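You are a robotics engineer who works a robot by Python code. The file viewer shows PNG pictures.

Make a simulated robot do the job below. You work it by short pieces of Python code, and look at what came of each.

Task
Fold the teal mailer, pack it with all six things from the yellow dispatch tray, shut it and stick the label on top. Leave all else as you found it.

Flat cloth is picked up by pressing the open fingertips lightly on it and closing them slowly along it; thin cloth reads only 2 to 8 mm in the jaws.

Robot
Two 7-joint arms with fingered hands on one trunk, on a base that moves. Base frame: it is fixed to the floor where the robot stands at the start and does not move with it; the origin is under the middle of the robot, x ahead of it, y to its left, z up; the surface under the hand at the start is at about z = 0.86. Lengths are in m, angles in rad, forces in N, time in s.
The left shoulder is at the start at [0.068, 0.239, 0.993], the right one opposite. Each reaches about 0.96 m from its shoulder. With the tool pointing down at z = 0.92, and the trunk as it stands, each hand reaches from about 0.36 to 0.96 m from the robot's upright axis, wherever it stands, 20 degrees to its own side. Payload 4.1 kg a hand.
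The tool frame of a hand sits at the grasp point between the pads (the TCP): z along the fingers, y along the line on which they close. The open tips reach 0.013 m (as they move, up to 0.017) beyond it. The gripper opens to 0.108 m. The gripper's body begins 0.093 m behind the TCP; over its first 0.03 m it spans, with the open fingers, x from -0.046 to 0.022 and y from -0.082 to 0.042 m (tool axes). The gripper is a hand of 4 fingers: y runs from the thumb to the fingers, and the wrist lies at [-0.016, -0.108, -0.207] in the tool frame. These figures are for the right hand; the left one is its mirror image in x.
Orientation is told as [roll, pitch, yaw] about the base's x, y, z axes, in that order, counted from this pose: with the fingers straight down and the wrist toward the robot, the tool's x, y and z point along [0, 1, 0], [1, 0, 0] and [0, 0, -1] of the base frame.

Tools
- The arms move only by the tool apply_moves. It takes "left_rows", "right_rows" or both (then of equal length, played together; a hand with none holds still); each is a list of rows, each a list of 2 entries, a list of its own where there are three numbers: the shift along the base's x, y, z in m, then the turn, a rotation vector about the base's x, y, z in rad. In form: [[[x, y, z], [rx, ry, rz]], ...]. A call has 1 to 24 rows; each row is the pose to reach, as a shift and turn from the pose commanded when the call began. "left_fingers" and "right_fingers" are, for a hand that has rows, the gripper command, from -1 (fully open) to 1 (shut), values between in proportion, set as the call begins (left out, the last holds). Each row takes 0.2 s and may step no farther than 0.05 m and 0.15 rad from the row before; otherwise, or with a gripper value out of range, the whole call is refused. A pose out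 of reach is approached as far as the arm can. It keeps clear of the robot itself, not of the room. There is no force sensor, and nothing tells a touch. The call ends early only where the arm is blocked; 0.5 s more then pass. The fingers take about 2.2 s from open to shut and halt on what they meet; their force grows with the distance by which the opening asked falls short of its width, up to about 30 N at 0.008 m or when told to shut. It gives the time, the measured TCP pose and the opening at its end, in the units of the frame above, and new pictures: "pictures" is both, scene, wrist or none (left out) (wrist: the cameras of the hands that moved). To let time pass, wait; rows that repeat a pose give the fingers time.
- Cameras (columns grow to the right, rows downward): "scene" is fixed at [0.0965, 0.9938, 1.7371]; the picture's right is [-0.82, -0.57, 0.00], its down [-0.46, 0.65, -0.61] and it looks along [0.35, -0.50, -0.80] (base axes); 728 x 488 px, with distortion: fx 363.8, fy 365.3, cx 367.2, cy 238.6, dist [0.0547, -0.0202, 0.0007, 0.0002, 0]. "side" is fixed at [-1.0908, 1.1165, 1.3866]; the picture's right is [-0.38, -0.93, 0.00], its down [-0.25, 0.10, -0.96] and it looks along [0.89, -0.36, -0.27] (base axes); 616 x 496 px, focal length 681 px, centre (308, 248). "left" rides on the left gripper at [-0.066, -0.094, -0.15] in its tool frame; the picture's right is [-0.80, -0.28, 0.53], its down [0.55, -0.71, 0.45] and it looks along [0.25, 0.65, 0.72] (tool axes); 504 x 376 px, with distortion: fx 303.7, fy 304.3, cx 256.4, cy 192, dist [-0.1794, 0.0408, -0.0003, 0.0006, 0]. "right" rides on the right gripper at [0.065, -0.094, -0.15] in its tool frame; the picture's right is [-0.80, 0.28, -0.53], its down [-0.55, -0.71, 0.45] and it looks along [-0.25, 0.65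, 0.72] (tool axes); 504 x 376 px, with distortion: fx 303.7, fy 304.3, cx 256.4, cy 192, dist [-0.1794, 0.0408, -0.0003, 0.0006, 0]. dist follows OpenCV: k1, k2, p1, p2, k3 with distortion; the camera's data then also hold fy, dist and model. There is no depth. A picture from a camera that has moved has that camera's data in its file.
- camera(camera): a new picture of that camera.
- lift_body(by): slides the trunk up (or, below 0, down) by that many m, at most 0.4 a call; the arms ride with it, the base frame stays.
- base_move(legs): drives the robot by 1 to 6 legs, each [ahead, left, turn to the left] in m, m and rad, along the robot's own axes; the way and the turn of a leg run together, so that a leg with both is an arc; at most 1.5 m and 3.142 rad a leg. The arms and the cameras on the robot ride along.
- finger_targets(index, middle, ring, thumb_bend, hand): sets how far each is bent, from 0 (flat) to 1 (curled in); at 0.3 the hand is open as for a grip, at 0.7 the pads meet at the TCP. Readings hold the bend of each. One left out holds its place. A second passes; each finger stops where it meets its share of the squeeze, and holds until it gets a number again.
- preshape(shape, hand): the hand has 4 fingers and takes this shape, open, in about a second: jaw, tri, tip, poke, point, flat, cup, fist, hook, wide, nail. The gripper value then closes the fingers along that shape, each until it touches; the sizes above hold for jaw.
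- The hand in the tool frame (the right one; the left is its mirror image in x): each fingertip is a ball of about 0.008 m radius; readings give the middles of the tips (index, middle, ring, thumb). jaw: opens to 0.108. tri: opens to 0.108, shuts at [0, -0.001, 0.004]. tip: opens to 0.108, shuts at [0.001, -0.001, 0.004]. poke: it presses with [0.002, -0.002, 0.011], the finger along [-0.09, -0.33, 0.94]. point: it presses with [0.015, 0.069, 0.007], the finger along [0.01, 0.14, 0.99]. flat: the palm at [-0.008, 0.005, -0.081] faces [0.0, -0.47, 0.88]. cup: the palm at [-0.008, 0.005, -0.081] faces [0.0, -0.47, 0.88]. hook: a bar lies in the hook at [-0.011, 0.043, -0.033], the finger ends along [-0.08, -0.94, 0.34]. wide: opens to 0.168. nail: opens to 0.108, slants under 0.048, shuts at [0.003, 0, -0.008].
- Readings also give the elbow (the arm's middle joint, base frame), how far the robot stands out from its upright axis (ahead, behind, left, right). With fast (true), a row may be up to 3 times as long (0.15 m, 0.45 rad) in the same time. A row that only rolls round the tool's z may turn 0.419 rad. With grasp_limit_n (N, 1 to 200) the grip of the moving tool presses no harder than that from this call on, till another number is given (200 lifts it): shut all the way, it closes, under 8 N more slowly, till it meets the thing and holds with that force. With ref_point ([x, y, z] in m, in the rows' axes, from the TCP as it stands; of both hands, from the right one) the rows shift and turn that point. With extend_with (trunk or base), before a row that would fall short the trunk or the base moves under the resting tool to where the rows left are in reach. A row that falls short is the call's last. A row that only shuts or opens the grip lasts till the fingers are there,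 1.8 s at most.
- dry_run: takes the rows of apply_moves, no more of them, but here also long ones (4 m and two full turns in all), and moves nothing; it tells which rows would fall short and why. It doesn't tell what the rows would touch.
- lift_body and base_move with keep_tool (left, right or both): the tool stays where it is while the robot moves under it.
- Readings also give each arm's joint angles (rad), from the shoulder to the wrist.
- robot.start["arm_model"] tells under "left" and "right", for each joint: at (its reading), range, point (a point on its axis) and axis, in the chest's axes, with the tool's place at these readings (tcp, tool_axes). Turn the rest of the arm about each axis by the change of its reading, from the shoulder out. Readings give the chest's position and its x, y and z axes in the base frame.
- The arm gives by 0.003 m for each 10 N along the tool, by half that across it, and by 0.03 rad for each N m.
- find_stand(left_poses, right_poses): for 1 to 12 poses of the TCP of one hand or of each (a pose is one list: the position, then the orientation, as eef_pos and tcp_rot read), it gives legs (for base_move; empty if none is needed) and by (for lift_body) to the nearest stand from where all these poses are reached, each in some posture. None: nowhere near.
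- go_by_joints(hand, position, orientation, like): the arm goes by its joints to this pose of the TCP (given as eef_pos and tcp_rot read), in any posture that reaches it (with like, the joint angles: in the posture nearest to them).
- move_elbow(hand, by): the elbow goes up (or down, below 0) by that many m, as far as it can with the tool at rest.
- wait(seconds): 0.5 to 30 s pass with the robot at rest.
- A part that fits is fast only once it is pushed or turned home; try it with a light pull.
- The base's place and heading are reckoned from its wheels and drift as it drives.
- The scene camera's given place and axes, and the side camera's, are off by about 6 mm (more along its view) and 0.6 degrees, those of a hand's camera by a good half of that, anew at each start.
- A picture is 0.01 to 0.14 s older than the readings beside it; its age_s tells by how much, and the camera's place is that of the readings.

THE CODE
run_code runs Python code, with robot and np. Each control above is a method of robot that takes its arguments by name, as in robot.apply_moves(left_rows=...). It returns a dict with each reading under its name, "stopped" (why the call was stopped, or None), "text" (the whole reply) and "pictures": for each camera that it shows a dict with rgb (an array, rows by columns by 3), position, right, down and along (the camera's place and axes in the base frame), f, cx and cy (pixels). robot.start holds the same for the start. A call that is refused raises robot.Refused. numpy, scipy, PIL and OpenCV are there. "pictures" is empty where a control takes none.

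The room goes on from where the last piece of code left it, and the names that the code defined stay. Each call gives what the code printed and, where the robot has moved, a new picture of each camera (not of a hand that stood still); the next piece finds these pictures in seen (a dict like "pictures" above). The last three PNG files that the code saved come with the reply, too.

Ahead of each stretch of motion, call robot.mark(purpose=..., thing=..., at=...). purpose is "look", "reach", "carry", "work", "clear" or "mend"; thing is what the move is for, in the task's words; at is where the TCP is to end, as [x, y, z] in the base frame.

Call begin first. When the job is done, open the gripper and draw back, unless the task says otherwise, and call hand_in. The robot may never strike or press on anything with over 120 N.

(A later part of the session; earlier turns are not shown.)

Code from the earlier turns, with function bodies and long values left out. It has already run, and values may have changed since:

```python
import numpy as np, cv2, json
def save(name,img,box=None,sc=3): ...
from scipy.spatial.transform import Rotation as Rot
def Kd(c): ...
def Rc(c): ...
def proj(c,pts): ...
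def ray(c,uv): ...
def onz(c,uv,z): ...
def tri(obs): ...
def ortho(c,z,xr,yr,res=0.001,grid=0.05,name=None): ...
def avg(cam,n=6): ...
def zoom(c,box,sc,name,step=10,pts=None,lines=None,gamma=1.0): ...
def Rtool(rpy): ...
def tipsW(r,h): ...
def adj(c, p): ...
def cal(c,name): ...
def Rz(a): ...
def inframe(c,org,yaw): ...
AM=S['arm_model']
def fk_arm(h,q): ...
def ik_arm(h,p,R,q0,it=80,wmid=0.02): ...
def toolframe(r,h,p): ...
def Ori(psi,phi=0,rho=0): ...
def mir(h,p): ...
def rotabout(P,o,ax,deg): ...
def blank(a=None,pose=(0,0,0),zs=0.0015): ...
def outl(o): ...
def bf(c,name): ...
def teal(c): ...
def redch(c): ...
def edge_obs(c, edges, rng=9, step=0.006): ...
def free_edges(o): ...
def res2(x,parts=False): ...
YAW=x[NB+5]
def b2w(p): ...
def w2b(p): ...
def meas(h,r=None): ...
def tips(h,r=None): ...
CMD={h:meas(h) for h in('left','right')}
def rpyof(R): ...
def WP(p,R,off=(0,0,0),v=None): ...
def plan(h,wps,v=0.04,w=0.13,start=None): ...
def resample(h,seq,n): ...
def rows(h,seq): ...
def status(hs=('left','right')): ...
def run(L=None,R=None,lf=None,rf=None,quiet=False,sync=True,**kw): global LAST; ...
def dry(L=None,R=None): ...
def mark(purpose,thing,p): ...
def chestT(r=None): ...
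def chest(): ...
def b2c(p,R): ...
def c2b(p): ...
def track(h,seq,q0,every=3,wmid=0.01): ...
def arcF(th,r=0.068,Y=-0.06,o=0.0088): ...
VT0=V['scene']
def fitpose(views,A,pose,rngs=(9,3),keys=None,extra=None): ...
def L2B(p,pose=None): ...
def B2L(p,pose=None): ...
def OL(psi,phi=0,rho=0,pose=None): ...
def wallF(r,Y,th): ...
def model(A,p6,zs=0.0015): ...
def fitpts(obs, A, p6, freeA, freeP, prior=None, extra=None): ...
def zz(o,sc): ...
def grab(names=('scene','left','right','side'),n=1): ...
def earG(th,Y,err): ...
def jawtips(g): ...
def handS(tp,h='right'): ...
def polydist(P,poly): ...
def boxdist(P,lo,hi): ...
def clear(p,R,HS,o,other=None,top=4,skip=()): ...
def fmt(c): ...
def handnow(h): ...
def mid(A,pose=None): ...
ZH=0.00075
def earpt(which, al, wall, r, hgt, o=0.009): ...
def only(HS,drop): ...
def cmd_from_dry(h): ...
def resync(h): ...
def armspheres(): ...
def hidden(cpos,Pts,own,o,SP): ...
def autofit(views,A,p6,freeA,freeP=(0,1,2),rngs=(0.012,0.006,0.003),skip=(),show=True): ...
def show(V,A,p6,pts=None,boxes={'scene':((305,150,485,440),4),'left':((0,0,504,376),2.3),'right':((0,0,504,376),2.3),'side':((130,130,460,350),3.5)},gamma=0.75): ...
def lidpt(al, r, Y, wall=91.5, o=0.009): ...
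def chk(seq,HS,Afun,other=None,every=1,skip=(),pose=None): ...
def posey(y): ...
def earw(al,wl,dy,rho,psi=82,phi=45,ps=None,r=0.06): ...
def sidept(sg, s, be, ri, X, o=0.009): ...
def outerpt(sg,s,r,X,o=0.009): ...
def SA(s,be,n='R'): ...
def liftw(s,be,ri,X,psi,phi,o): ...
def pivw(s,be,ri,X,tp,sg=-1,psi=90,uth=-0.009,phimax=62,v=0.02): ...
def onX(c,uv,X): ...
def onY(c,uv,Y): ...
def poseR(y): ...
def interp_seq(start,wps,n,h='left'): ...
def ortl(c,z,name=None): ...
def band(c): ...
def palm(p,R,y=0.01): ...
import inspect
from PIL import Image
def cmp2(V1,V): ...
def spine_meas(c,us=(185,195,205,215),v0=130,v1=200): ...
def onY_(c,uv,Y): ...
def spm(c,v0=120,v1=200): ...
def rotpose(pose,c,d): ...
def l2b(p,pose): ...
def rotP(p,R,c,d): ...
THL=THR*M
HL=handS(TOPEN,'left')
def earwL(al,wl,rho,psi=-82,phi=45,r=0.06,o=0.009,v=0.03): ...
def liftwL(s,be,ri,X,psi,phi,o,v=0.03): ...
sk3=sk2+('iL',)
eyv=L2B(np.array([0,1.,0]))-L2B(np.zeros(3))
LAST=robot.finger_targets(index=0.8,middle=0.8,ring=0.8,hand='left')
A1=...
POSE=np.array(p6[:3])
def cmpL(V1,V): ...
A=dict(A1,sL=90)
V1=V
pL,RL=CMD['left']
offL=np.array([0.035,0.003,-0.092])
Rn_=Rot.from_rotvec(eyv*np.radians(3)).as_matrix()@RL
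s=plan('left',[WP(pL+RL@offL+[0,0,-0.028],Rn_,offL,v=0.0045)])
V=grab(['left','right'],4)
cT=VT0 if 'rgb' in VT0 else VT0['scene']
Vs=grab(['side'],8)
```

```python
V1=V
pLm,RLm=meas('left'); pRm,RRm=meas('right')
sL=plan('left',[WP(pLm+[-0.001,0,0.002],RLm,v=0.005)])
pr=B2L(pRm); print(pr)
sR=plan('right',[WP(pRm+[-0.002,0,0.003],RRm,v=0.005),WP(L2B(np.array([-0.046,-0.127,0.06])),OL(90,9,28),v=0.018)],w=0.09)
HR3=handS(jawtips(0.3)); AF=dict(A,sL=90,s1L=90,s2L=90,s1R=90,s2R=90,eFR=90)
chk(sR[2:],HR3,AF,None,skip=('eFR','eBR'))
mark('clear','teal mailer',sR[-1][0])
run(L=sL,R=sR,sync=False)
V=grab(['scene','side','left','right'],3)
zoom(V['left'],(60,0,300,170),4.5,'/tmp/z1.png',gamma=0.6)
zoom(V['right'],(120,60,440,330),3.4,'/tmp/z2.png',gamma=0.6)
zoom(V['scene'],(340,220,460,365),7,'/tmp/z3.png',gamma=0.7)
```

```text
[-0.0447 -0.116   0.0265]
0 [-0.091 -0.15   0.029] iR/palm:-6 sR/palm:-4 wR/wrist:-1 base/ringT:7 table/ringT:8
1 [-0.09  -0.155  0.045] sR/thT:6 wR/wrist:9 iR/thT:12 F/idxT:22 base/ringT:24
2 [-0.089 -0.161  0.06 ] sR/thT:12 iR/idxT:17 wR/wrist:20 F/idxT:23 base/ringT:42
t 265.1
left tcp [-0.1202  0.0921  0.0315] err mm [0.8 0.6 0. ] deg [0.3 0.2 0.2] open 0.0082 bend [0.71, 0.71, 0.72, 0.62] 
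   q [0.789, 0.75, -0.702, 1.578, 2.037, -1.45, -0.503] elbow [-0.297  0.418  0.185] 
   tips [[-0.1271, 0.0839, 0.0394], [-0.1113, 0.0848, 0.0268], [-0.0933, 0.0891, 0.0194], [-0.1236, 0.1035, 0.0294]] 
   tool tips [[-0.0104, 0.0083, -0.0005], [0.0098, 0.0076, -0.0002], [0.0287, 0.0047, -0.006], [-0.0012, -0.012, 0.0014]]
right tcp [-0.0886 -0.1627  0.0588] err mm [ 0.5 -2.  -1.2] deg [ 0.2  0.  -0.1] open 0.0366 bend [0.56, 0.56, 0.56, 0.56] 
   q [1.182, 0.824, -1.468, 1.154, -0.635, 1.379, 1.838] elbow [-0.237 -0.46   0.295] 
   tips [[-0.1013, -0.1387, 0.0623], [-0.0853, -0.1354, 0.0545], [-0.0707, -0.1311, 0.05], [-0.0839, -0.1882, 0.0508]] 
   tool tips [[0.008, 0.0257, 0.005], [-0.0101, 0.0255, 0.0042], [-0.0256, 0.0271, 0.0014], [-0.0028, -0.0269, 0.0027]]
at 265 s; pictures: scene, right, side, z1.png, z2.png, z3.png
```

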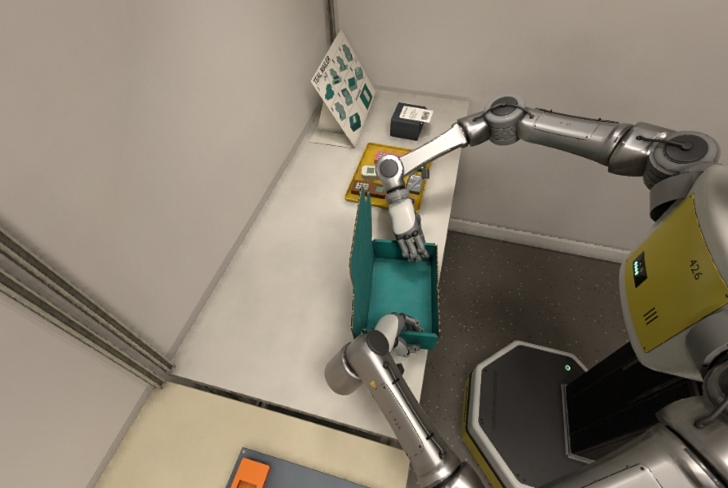

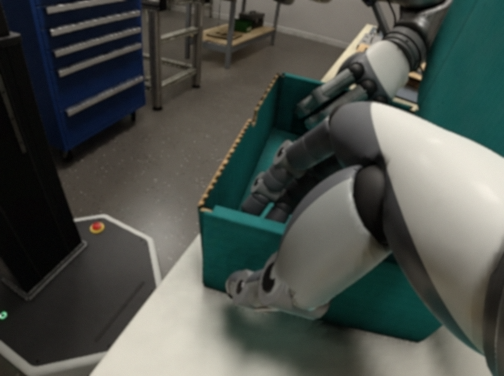

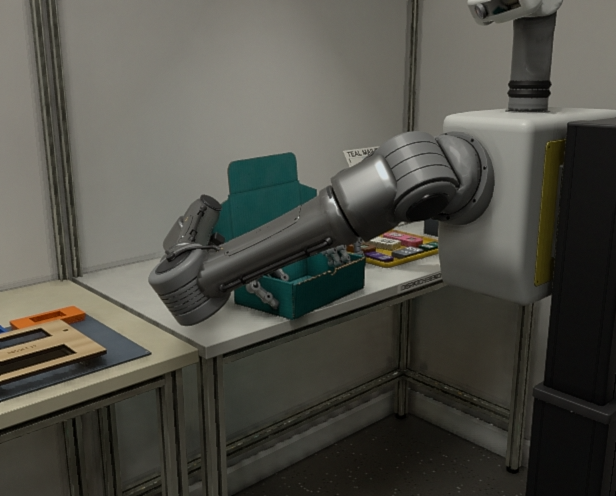

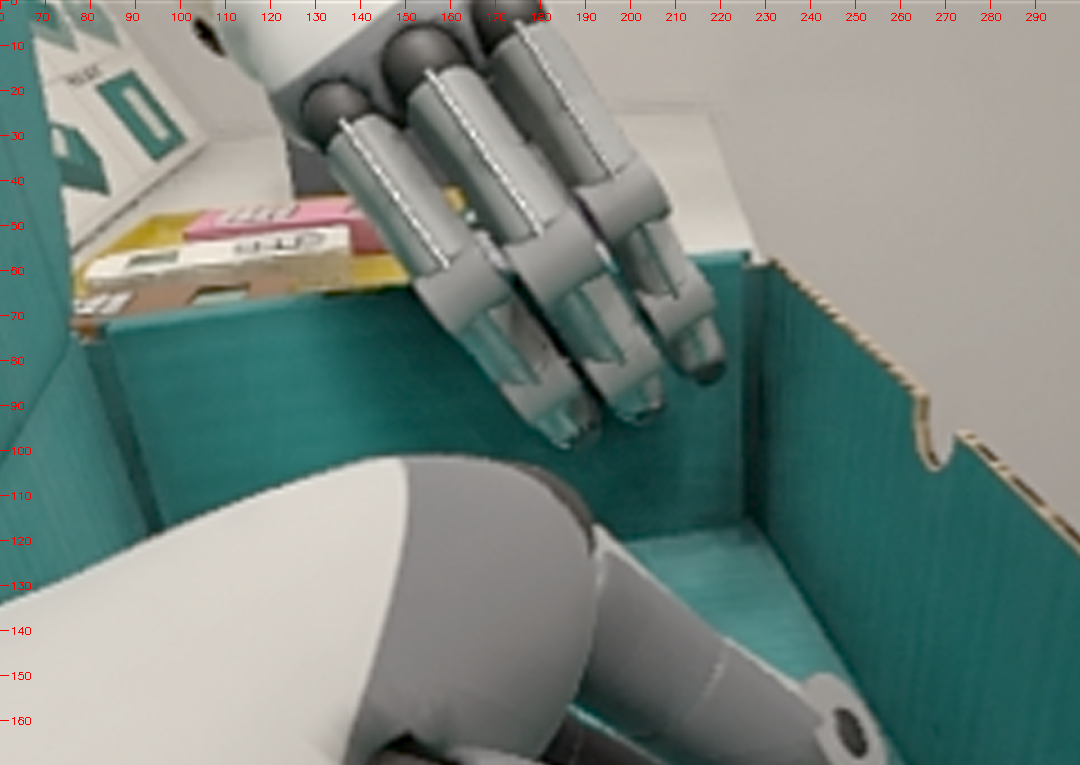

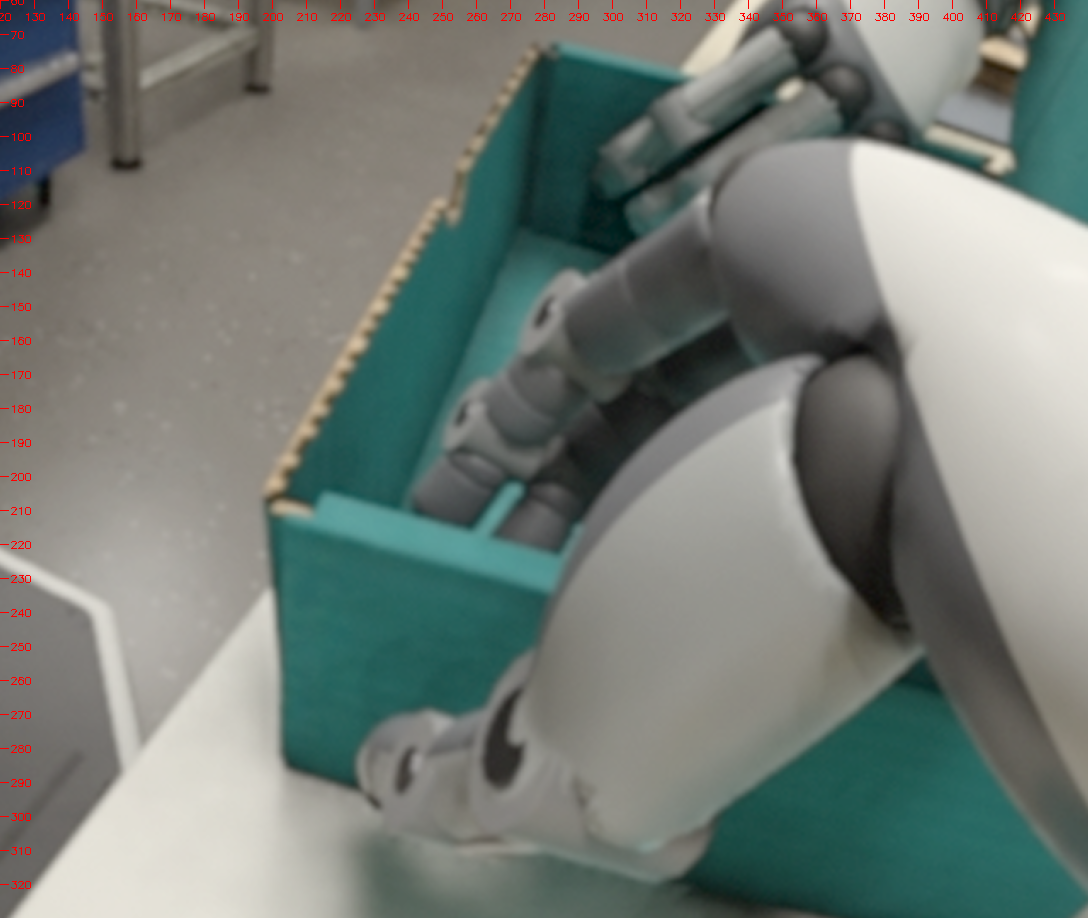

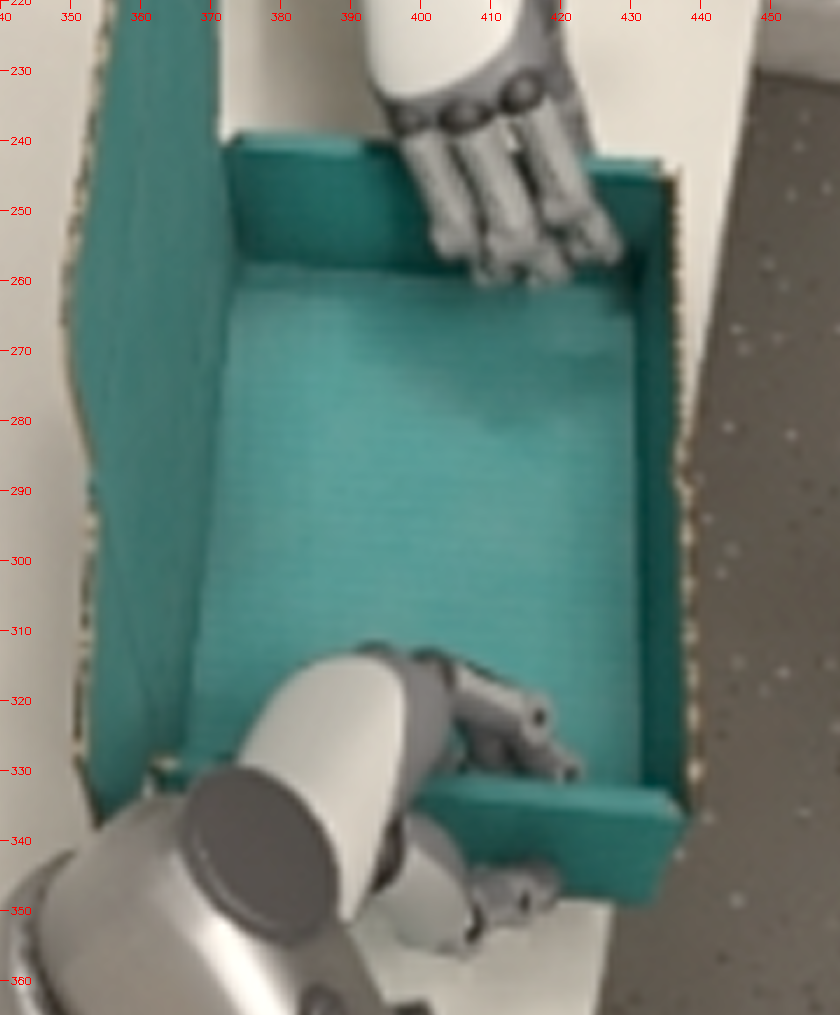

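```python
A1,p6=autofit([V['scene'],V['side'],V['left'],V['right']],AF,POSE,['F','B'],skip=sk3+('sL','sR'),rngs=(0.012,0.006,0.003))
AF=dict(A1); POSE=np.array(p6[:3])
print(YAW, LAST['text'][-420:]); print(np.array(AM['right']['range']).round(2).tolist()); print(np.array(AM['left']['range']).round(2).tolist())
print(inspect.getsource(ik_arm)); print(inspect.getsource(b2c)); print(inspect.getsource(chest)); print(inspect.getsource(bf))
def tryik(h,p,R,D,q0,nm=''):
    pc,Rx=b2c(np.array(p,float)-D,R); rg=np.array(AM[h]['range']); q,e,pts=ik_arm(h,pc,Rx,np.array(q0,float),120,0.02)
    print('  %-10s e%.3f'%(nm,e),q.round(2),'mg %.2f'%np.minimum(q-rg[:,0],rg[:,1]-q).min(),'elb',(c2b(pts[3])+D).round(2),'d %.2f'%np.linalg.norm(pts[5]-pts[1])); return q
qR=LAST['right_joint angles']; qL=LAST['left_joint angles']
BX=np.array([0.02,-0.11,0])
for D in ([0.06,-0.165,0],[0.09,-0.15,0],[0.09,-0.2,0.0]):
    D=np.array(D); print(D)
    tryik('left',*CMD['left'],D,qL,'L keep')
    tryik('left',BX+[-0.042,0.128,0.031],Ori(-90,9,-38),D,qL,'L slid')
    tryik('right',[0.083,-0.56,0.018],Ori(88,0,0),D,qR,'pink')
    tryik('right',[0.083,-0.56,0.12],Ori(88,0,0),D,qR,'pink up')
    tryik('right',[0.112,-0.48,0.018],Ori(100,0,0),D,qR,'white')
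    tryik('right',[0.122,-0.397,0.018],Ori(92,0,0),D,qR,'brown')
    tryik('right',BX+[0,0.07,0.018],Ori(90,0,0),D,qR,'slot L')
    tryik('right',BX+[0.09,-0.14,0.14],Ori(0,0,90),D,qR,'wingR?')
    tryik('right',BX+[0.09,-0.14,0.14],Ori(0,0,-90),D,qR,'wingR??')
print(Ori(0,0,90).round(2),Ori(0,0,-90).round(2))
```

```text
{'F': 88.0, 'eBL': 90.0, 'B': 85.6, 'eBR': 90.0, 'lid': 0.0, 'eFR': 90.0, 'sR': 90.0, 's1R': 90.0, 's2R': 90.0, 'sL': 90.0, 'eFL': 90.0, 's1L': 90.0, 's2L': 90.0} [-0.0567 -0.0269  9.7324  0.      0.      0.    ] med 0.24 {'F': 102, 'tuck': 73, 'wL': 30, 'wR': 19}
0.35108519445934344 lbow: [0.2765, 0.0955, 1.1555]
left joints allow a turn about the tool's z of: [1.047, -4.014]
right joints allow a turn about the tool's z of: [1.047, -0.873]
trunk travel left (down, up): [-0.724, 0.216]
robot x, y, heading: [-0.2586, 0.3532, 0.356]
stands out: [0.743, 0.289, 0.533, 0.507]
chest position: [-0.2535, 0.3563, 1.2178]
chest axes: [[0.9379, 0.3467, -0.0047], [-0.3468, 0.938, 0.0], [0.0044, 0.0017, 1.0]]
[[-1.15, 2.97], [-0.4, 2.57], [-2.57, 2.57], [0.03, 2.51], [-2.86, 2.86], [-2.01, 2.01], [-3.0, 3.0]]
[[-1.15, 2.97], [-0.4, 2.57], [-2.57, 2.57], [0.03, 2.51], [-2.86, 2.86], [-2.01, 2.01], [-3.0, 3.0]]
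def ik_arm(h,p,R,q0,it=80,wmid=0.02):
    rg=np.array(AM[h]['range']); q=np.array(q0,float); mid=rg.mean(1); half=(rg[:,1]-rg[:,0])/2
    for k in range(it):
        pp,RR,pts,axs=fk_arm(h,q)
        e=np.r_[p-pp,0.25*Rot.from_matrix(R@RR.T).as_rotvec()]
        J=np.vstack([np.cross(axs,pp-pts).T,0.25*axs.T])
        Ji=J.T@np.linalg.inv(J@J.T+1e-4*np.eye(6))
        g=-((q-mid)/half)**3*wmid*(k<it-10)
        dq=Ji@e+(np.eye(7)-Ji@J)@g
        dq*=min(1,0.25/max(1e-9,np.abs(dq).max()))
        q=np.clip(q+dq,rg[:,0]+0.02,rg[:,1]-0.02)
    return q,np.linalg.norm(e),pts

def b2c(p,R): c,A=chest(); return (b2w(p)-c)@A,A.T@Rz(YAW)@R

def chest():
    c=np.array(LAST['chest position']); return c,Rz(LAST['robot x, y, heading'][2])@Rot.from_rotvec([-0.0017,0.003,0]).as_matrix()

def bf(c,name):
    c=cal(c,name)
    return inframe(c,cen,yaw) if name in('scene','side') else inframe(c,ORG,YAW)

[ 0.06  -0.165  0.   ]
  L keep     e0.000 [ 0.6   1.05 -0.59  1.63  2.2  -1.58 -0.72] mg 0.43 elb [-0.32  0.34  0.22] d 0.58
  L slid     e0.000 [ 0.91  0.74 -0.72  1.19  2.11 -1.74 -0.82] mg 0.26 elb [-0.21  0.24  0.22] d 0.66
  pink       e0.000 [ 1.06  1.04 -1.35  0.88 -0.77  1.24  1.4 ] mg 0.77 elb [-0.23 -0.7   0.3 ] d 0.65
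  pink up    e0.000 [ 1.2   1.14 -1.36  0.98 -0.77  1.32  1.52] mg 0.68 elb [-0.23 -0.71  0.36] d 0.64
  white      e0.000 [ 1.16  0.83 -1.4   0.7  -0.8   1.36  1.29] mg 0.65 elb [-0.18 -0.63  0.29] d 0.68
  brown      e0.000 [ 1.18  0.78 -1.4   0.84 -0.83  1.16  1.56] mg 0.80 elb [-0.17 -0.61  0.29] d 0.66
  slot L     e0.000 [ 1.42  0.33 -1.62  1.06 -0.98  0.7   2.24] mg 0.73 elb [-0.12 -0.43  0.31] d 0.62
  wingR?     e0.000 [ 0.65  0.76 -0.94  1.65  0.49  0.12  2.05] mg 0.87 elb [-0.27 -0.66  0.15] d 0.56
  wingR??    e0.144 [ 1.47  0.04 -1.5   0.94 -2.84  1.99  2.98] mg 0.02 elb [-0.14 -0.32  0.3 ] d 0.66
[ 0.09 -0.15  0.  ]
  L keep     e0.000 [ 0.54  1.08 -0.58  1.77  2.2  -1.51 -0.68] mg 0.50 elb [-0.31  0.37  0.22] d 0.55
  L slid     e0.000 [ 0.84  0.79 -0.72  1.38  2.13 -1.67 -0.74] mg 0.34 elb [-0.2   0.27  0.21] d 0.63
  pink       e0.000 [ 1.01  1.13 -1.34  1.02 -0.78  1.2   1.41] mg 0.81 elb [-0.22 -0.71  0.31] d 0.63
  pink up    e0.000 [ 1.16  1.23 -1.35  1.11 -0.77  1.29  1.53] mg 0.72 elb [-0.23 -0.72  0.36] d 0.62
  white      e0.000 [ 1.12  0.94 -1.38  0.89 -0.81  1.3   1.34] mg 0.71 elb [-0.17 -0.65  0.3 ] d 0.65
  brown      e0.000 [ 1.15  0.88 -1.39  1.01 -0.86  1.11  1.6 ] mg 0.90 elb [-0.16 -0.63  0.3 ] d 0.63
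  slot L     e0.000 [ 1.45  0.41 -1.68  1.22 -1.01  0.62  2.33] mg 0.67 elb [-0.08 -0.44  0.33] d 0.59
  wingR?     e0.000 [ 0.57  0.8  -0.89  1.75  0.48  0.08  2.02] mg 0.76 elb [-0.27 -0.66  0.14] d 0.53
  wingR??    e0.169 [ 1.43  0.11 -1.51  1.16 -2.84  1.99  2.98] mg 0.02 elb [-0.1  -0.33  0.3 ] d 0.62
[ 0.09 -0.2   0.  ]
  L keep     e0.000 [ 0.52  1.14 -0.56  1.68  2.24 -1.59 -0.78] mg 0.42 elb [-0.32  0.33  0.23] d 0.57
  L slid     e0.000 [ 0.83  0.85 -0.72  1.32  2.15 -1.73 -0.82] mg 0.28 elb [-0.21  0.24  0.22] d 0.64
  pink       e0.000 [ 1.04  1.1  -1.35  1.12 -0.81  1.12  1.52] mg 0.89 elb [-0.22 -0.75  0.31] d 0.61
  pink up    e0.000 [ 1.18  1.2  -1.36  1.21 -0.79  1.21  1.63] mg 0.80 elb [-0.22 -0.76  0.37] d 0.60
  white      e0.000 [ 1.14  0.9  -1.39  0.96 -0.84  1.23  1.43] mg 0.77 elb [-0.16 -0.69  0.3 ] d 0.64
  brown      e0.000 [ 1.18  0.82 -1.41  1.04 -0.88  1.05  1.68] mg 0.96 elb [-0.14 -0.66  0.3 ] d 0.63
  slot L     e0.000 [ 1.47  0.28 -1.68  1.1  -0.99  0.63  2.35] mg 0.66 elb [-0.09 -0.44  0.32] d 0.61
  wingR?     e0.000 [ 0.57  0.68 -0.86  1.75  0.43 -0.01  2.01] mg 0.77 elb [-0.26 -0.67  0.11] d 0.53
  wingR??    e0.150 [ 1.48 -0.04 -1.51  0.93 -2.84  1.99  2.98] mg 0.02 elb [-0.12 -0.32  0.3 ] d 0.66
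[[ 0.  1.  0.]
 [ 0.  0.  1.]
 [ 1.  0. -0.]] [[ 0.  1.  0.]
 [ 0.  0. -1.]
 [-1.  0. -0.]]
at 265 s; pictures: none, as the robot has not moved
```

```python
sR=plan('right',[WP(L2B(np.array([-0.044,-0.13,0.095])),OL(88,6,17),v=0.02),WP([-0.065,-0.215,0.135],Ori(90,0,0),v=0.03)],w=0.12)
chk(sR,handS(jawtips(-0.35)),AF,None,skip=('eFR','eBR'))
mark('reach','pink handset',[0.083,-0.56,0.02])
run(R=sR,rf=-0.35,quiet=True)
Vb0=grab(['scene','side','left','right'],3); pL0=meas('left')
LAST=robot.base_move(legs=[[0.06,-0.165,0]],keep_tool='left'); print(LAST['stopped'],LAST['robot x, y, heading'])
resync('left'); resync('right'); status(); print(pL0[0])
V=grab(['scene','side','left','right'],3)
A1,p6=autofit([V['scene'],V['side']],AF,POSE,['F','B'],skip=sk3+('sL','sR'),rngs=(0.012,0.006,0.003))
A2,p62=autofit([V['left'],V['right']],AF,POSE,[],skip=sk3+('sL','sR'),rngs=(0.012,0.006,0.003))
```

```text
0 [-0.084 -0.162  0.077] F/idxT:21 sR/thD:30 iR/idxT:34 wR/wrist:42 lid/palm:59
1 [-0.078 -0.162  0.095] F/idxT:31 sR/thT:33 iR/ringT:34 wR/palm:55 lid/palm:64
2 [-0.074 -0.18   0.108] iR/ringT:25 sR/ringT:29 F/idxT:40 wR/palm:70 lid/palm:72
3 [-0.069 -0.197  0.122] iR/midT:31 sR/midT:32 F/idxT:50 wR/palm:79 lid/palm:81
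4 [-0.065 -0.215  0.135] sR/idxT:43 iR/idxT:44 F/idxT:62 wR/palm:85 lid/ringP:86
None [-0.1422, 0.2222, 0.351]
left cmd-meas mm [0.4 0.4 0.4]
right cmd-meas mm [0.9 0.1 1.7]
left tcp [-0.1199  0.0922  0.0317] err mm [-0.4 -0.4 -0.4] deg [0. 0. 0.] open 0.0083 bend [0.71, 0.72, 0.72, 0.62] 
   q [0.579, 1.044, -0.562, 1.651, 2.182, -1.587, -0.702] elbow [-0.324  0.346  0.215] 
   tips [[-0.1267, 0.084, 0.0396], [-0.1108, 0.086, 0.0268], [-0.0924, 0.0898, 0.0194], [-0.1232, 0.1037, 0.0295]] 
   tool tips [[-0.0104, 0.0083, -0.0005], [0.0101, 0.0066, -0.0003], [0.0292, 0.0042, -0.0062], [-0.0012, -0.012, 0.0014]]
right tcp [-0.0047 -0.3813  0.134 ] err mm [-0.9 -0.1 -1.7] deg [0. 0. 0.] open 0.0735 bend [0.43, 0.43, 0.43, 0.43] 
   q [1.306, 1.18, -1.436, 1.593, -0.897, 0.965, 1.979] elbow [-0.238 -0.713  0.392] 
   tips [[-0.0129, -0.3371, 0.1291], [0.005, -0.3372, 0.1301], [0.0225, -0.3369, 0.1329], [0.0009, -0.4248, 0.1309]] 
   tool tips [[0.0083, 0.0441, 0.005], [-0.0096, 0.0441, 0.0039], [-0.027, 0.0444, 0.001], [-0.0057, -0.0435, 0.003]]
[-0.1203  0.0916  0.031 ]
{'F': 86.8, 'eBL': 90.0, 'B': 86.5, 'eBR': 90.0, 'lid': 0.0, 'eFR': 90.0, 'sR': 90.0, 's1R': 90.0, 's2R': 90.0, 'sL': 90.0, 'eFL': 90.0, 's1L': 90.0, 's2L': 90.0} [-0.0515 -0.025  11.0805  0.      0.      0.    ] med 0.23 {'F': 37, 'tuck': 71, 'wL': 13, 'wR': 9}
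{'F': 88.0, 'eBL': 90.0, 'B': 85.6, 'eBR': 90.0, 'lid': 0.0, 'eFR': 90.0, 'sR': 90.0, 's1R': 90.0, 's2R': 90.0, 'sL': 90.0, 'eFL': 90.0, 's1L': 90.0, 's2L': 90.0} [-0.0544 -0.0248 10.4806  0.      0.      0.    ] med 0.09 {'F': 27, 'tuck': 6, 'wL': 10, 'wR': 16}
at 271 s; pictures: scene, right, side
```

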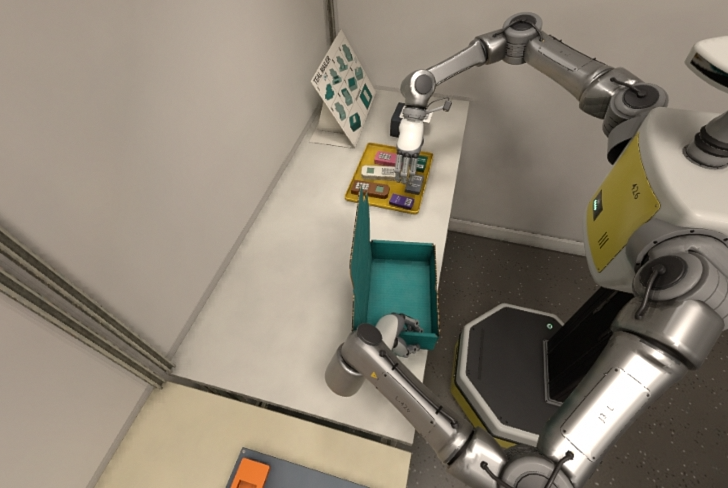

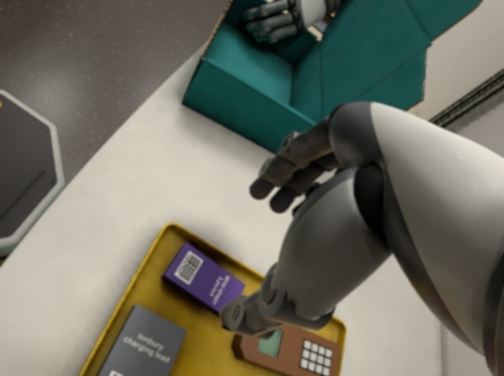

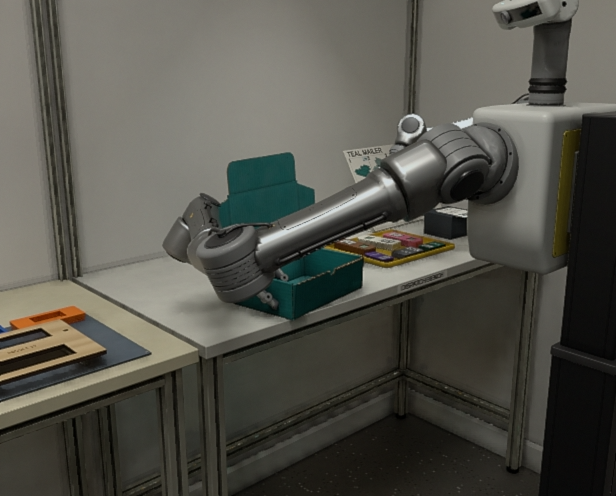

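```python
VR1=grab(['right'],5)['right']; VS1=grab(['scene','side'],6)
POSE=np.array([-0.053,-0.025,10.7]); TGT=np.array([0.02,-0.105,0.0])
pL,RL=CMD['left']; pl=B2L(pL)
sL=plan('left',[WP(l2b(pl,TGT),Rz(np.radians(TGT[2]-POSE[2]))@RL,v=0.02)])
sR=plan('right',[WP([0.075,-0.565,0.115],Ori(88,0,0),v=0.035)])
dry(L=sL,R=sR)
mark('carry','teal mailer',sL[-1][0])
run(L=sL,R=sR)
V=grab(['scene','side','left','right'],4); VR2=V['right']
A1,p6=autofit([V['scene'],V['side'],V['left'],V['right']],AF,TGT,['F','B'],skip=sk3+('sL','sR'),rngs=(0.015,0.008,0.004))
zoom(VR1,(0,150,400,376),2.8,'/tmp/z1.png',20,gamma=0.75); zoom(VR2,(0,60,440,376),2.6,'/tmp/z2.png',20,gamma=0.75)
```

```text
every row is in reach
left fingertips at the last pose, as now bent (base frame): [[0.306, 0.613, 0.899], [0.322, 0.618, 0.888], [0.339, 0.624, 0.88], [0.307, 0.633, 0.89]]
right fingertips at the last pose, as now bent (base frame): [[0.584, 0.143, 0.97], [0.601, 0.148, 0.971], [0.618, 0.155, 0.974], [0.625, 0.063, 0.972]]
t 273.1
left tcp [-0.0204  0.0231  0.0324] err mm [3.1 0.2 0.3] deg [ 0.3  0.2 -0.1] open 0.0083 bend [0.71, 0.72, 0.72, 0.62] 
   q [0.895, 0.717, -0.67, 1.203, 2.063, -1.815, -0.813] elbow [-0.209  0.234  0.214] 
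   tips [[-0.0286, 0.0163, 0.0403], [-0.0126, 0.0153, 0.0274], [0.0061, 0.0156, 0.02], [-0.0204, 0.0359, 0.0291]] 
   tool tips [[-0.0104, 0.0083, -0.0005], [0.0101, 0.0066, -0.0003], [0.0292, 0.0042, -0.0062], [0.0003, -0.0131, 0.0015]]
right tcp [ 0.0779 -0.5664  0.1138] err mm [ 2.9 -1.4 -1.2] deg [-0.1  0.1  0.2] open 0.0735 bend [0.43, 0.43, 0.43, 0.43] 
   q [1.199, 1.173, -1.396, 1.023, -0.742, 1.304, 1.501] elbow [-0.244 -0.721  0.364] 
   tips [[0.0709, -0.5221, 0.1087], [0.0888, -0.5227, 0.1098], [0.1062, -0.5229, 0.1127], [0.0822, -0.6101, 0.1109]] 
   tool tips [[0.0083, 0.0441, 0.005], [-0.0096, 0.0441, 0.0039], [-0.027, 0.0444, 0.001], [-0.0057, -0.0435, 0.003]]
{'F': 87.2, 'eBL': 90.0, 'B': 84.2, 'eBR': 90.0, 'lid': 0.0, 'eFR': 90.0, 'sR': 90.0, 's1R': 90.0, 's2R': 90.0, 'sL': 90.0, 'eFL': 90.0, 's1L': 90.0, 's2L': 90.0} [ 0.0216 -0.1057  0.1239  0.      0.      0.    ] med 0.28 {'F': 55, 'tuck': 78, 'wL': 17, 'wR': 57}
at 273 s; pictures: scene, right, left, side, z1.png, z2.png
```

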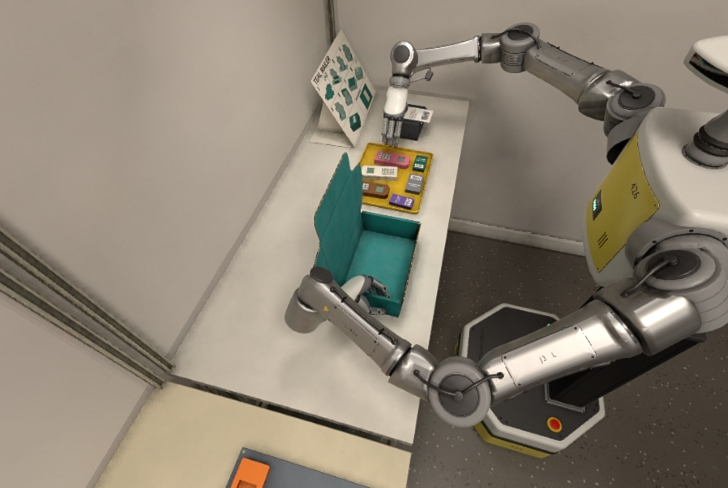

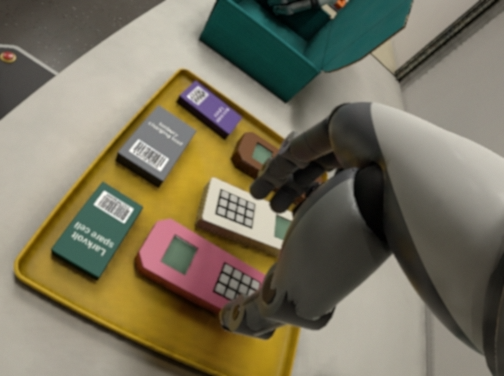

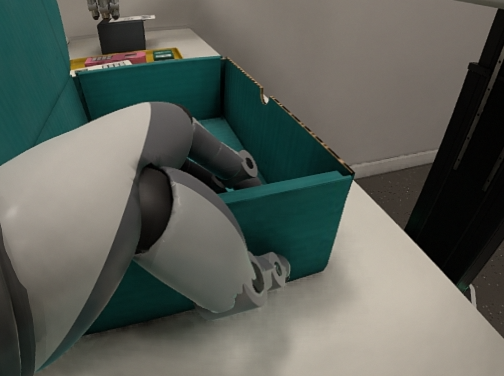

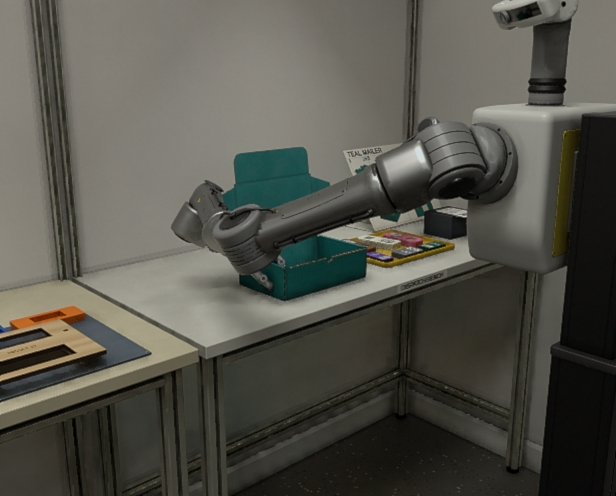

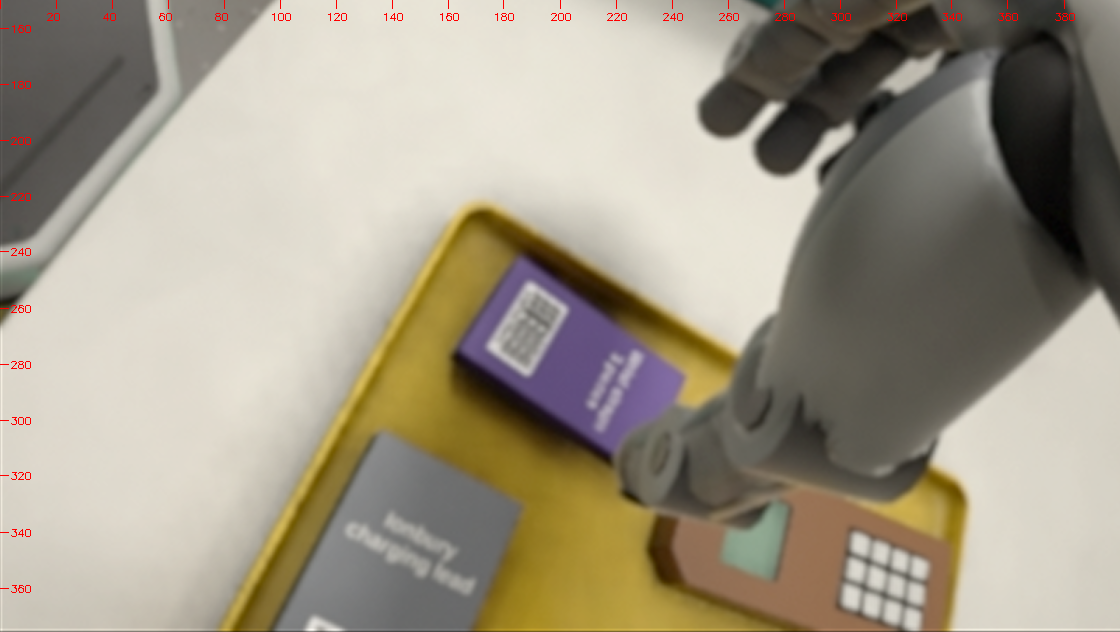

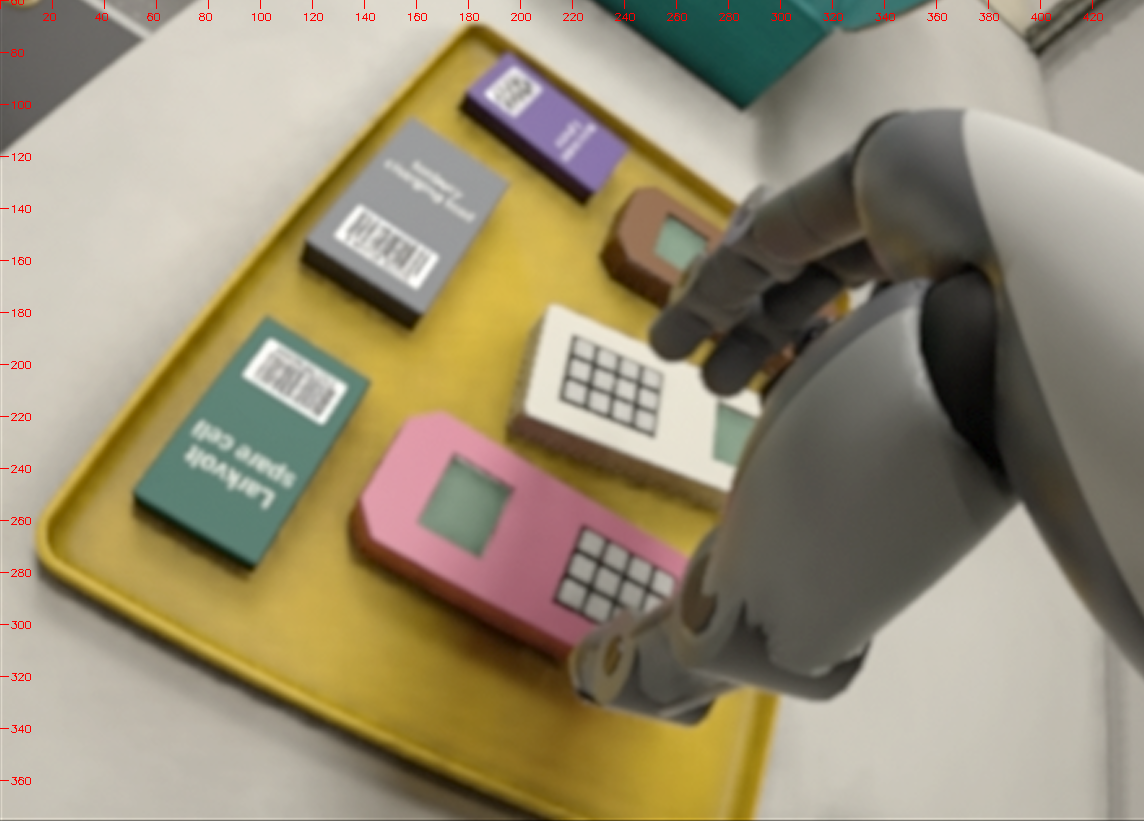

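```python
AF=dict(A1); POSE=np.array(p6[:3])
for nm,a,b in [('pu1',(186.4,240.7),(196.2,80.8)),('pu2',(161.8,276.4),(178.1,96.2)),('pu3',(244.6,283.9),(242.7,116.5)),('gr1',(136.8,303.6),(159.2,105.8)),('gr2',(186.8,330.4),(196.2,130.8)),('tray',(171.4,223.9),(183.5,70.5))]:
    p,e=tri([(VR1,a),(VR2,b)]); print(nm,p.round(4),e)
ims=[ortho(c,z,(-0.07,0.21),(-0.65,-0.31),res=0.0005,grid=0.02) for c,z in ((VR2,0.017),(VR2,0.026))]
Image.fromarray(np.hstack(ims)).save('/tmp/z1.png')
ims=[ortho(c,z,(-0.07,0.21),(-0.65,-0.31),res=0.0005,grid=0.02) for c,z in ((cT,0.017),(cT,0.026))]
Image.fromarray(np.hstack(ims)).save('/tmp/z2.png')
ims=[ortho(c,z,(-0.07,0.21),(-0.65,-0.31),res=0.0005,grid=0.02) for c,z in ((VR1,0.017),(VR1,0.026))]
Image.fromarray(np.hstack(ims)).save('/tmp/z3.png')
```

```text
pu1 [-0.0213 -0.3392  0.0111] [array([0.4, 0. ]), array([-0.3, -0. ])]
pu2 [-0.0264 -0.3826  0.0109] [array([0.6, 0. ]), array([-0.5, -0.1])]
pu3 [ 0.0522 -0.349   0.0137] [array([1.2, 0. ]), array([-1., -0.])]
gr1 [-0.0352 -0.4149  0.0129] [array([0.4, 0. ]), array([-0.3, -0.1])]
gr2 [ 0.0138 -0.4158  0.0132] [array([0.2, 0. ]), array([-0.2, -0. ])]
tray [-0.0425 -0.3298  0.0065] [array([-0.3, -0. ]), array([0.3, 0. ])]
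at 273 s; pictures: z1.png, z2.png, z3.png
```

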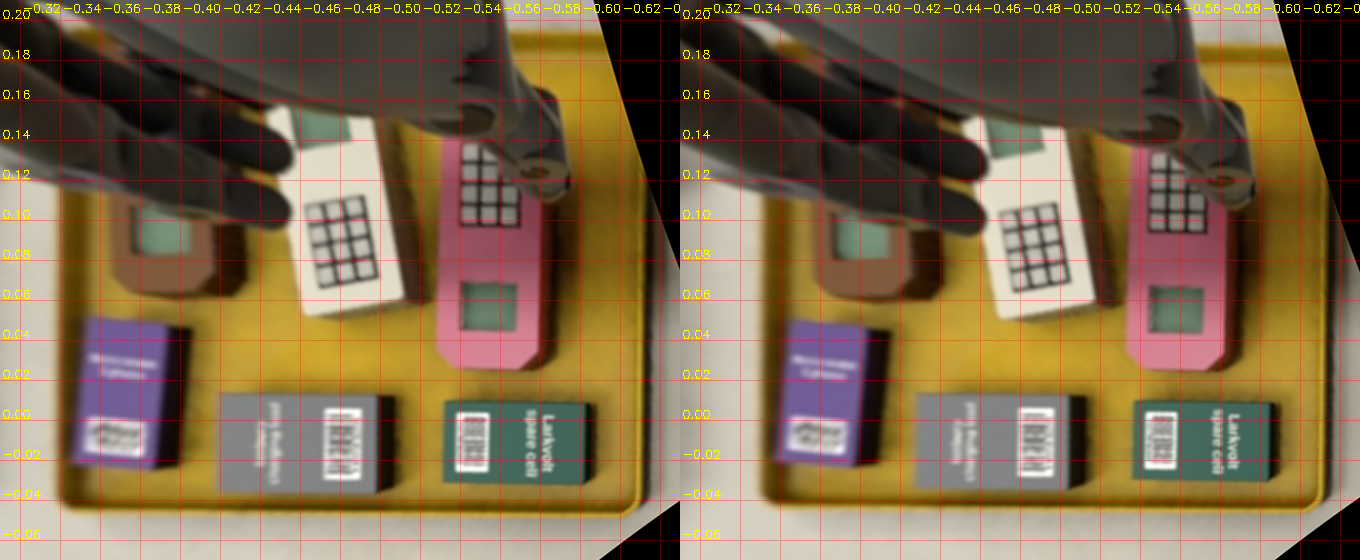

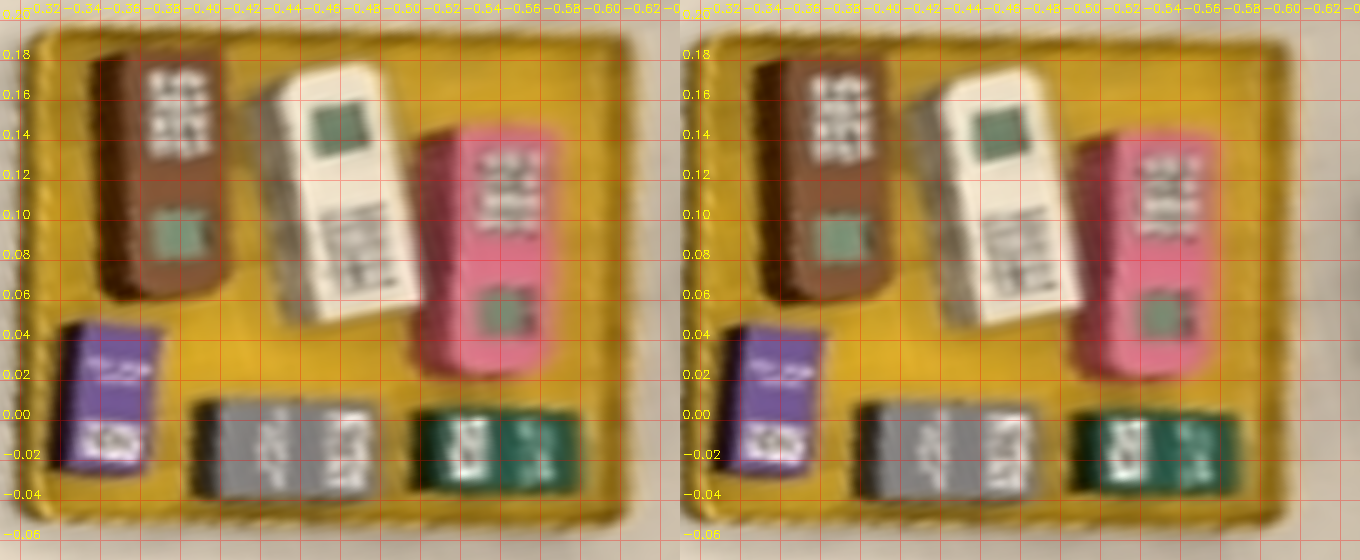

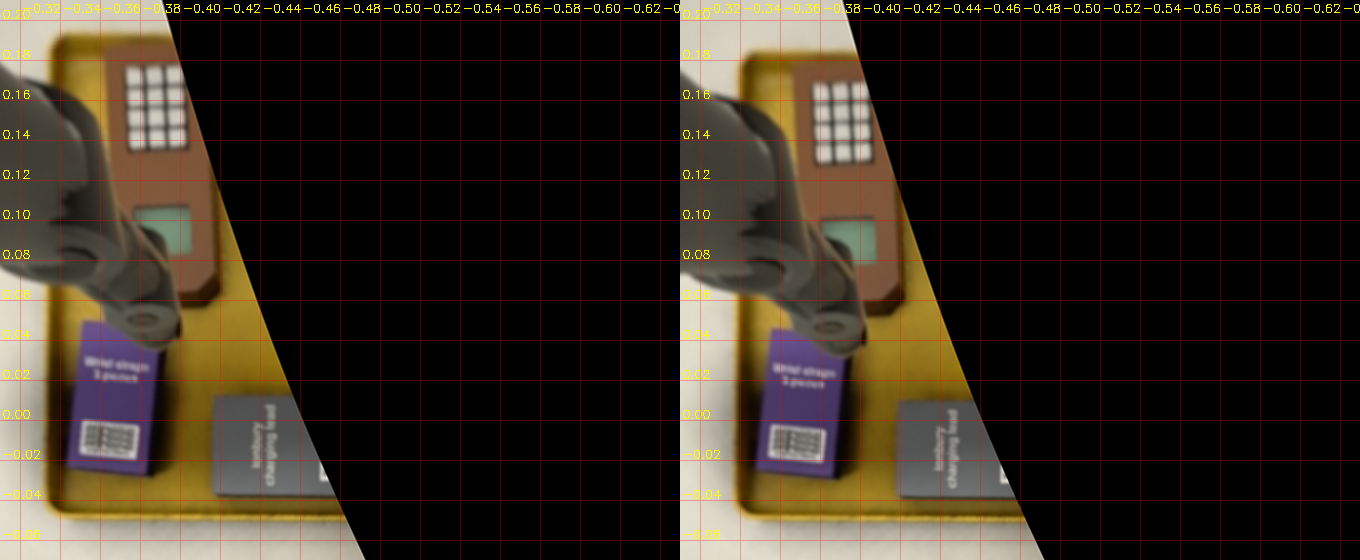

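```python
ITEM={'white':(0.1165,-0.479,10.5,0.124,0.051,0.022),'pink':(0.0865,-0.5565,-1,0.124,0.051,0.022),'brown':(0.122,-0.3945,2,0.124,0.051,0.022),
      'purple':(0.013,-0.3695,-5.5,0.074,0.041,0.016),'gray':(-0.0115,-0.459,0,0.049,0.080,0.0165),'green':(-0.011,-0.567,0,0.041,0.071,0.0155)}
def lidT(p,th,B):
    return rotabout(rotabout(np.array(p,float),np.array([0.1625,0,ZH]),[0,-1,0],th),np.array([0.0842,0,ZH]),[0,-1,0],B)
def wingpt(sg,al,a,r,th=0,B=85,o=0.009):
    p=rotabout(np.array([0.1625+a,sg*(0.121+r),ZH-o]),np.array([0,sg*0.121,ZH]),[sg,0,0],al); return lidT(p,th,B)
AF=dict(AF,B=85,F=87.5)
print(wingpt(1,0,0.08,0.048),wingpt(1,90,0.08,0.048),wingpt(1,165,0.08,0.048))
RWL=OL(10,0,-68); RWR=OL(-10,0,68)
pL,RL=CMD['left']
wL=[WP(pL+[0,0,0.004],RL,v=0.002),WP(L2B(np.array([-0.046,0.129,0.06])),OL(-88,8,-36),v=0.015),WP(L2B(np.array([-0.044,0.14,0.105])),OL(-80,6,-34),v=0.024),
    WP(L2B(np.array([-0.01,0.21,0.145])),OL(-45,3,-45),v=0.04),WP(L2B(np.array([0.085,0.265,0.165])),OL(-8,0,-60),v=0.04),WP(L2B(wingpt(1,-14,0.08,0.098)),RWL,THL,v=0.04)]
sL=plan('left',wL); print(len(sL))
chk(sL[1:6],handS(jawtips(0.3),'left'),AF,None,skip=('eFL','eBL')); chk(sL[5:],HL,AF,None,skip=('eFL','eBL'),every=2)
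q=track('left',sL,LAST['left_joint angles'],every=3)
for al in (0,45,90,135):
    p=L2B(wingpt(1,al,0.08,0.048))-RWL@THL; tryik('left',p,RWL,np.zeros(3),q,'w%d'%al); print('     ',fmt(clear(p,RWL,HL,mid(dict(AF,wL=al)),None,top=5)))
```

```text
[0.107  0.169  0.1577] [0.0502 0.13   0.1626] [0.077  0.077  0.1603]
21
0 [-0.023  0.023  0.036] wL/wrist:-1 iL/palm:-1 sL/palm:0 base/ringT:14 table/ringT:15
1 [-0.024  0.023  0.048] wL/wrist:6 iL/palm:10 sL/palm:12 F/idxT:23 base/ringT:26
2 [-0.025  0.023  0.06 ] sL/thT:14 iL/idxT:15 wL/wrist:15 F/idxT:24 lid/palm:37
3 [-0.024  0.029  0.082] iL/ringT:10 sL/ringT:16 wL/palm:27 F/idxT:29 lid/palm:42
4 [-0.023  0.034  0.105] iL/ringT:8 sL/ringT:13 wL/palm:36 F/idxT:41 lid/palm:46
0 [-0.023  0.034  0.105] wL/palm:36 iL/ringT:39 sL/ringT:45 lid/palm:46 F/idxT:47
2 [-0.009  0.062  0.121] iL/ringT:22 sL/ringT:24 wL/palm:28 lid/ringP:47 B/ringM:68
4 [0.004 0.09  0.137] wL/ringP:24 sL/ringT:42 iL/ringT:45 lid/midP:50 B/ringT:66
6 [0.027 0.113 0.148] wL/midP:9 lid/idxT:64 sL/ringT:72 iL/midT:76 B/ringT:78
8 [0.059 0.132 0.155] wL/idxT:7 lid/idxT:73 sL/midT:98 B/midT:100 iL/midT:103
10 [0.09  0.15  0.162] wL/idxT:42 lid/idxT:106 tuck/idxT:130 table/ringT:131 sL/idxT:131
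12 [0.133 0.149 0.165] wL/thT:75 table/ringT:132 lid/idxT:133 sL/thT:141 iL/thT:146
14 [0.186 0.129 0.163] wL/thT:31 lid/thT:100 sL/thT:116 B/thT:118 iL/thT:122
15 [0.212 0.119 0.162] wL/thT:32 lid/thT:90 sL/thT:112 B/thT:112 iL/thT:117
0 e0.000 [ 0.89  0.73 -0.67  1.2   2.07 -1.81 -0.82] mg 0.20 elb [-0.21  0.23  0.21] wr [0.12 0.15 0.17]
3 e0.000 [ 0.87  0.81 -0.65  1.34  2.1  -1.71 -0.71] mg 0.30 elb [-0.22  0.26  0.22] wr [0.11 0.16 0.2 ]
6 e0.000 [ 0.83  0.97 -0.58  1.49  2.15 -1.55 -0.49] mg 0.45 elb [-0.25  0.31  0.25] wr [0.08 0.21 0.26]
9 e0.000 [ 0.76  1.08 -0.51  1.49  2.18 -1.41 -0.26] mg 0.60 elb [-0.29  0.34  0.26] wr [0.05 0.28 0.27]
12 e0.000 [ 0.69  1.11 -0.43  1.44  2.18 -1.25 -0.07] mg 0.68 elb [-0.3   0.35  0.26] wr [0.04 0.33 0.27]
15 e0.000 [ 0.64  1.11 -0.37  1.4   2.13 -1.07  0.15] mg 0.73 elb [-0.32  0.35  0.25] wr [0.03 0.35 0.26]
18 e0.000 [ 0.67  1.02 -0.38  1.38  1.97 -0.83  0.39] mg 0.89 elb [-0.3   0.33  0.23] wr [0.05 0.33 0.24]
20 e0.000 [ 0.72  0.94 -0.44  1.34  1.82 -0.65  0.58] mg 1.04 elb [-0.27  0.31  0.22] wr [0.07 0.29 0.23]
  w0         e0.000 [ 0.65  0.94 -0.45  1.55  1.59 -0.58  0.84] mg 0.96 elb [-0.29  0.31  0.2 ] d 0.60
      wL/thP:-2 lid/thT:40 sL/thT:80 B/thT:81 eBL/thT:83
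  w45        e0.000 [ 0.59  1.04 -0.52  1.72  1.51 -0.47  1.  ] mg 0.80 elb [-0.32  0.34  0.22] d 0.57
      wL/thT:0 lid/thT:40 sL/thT:78 iL/thT:80 eBL/thT:81
  w90        e0.000 [ 0.58  1.07 -0.62  1.83  1.26 -0.38  1.27] mg 0.68 elb [-0.32  0.35  0.22] d 0.54
      wL/thT:0 lid/thT:40 sL/thT:75 iL/thT:75 eBL/thT:77
  w135       e0.000 [ 0.59  0.97 -0.6   1.83  1.09 -0.45  1.38] mg 0.68 elb [-0.31  0.32  0.19] d 0.54
      wL/thT:0 lid/thP:27 tuck/thB:54 iL/thT:80 B/thT:81
at 273 s; pictures: none, as the robot has not moved
```

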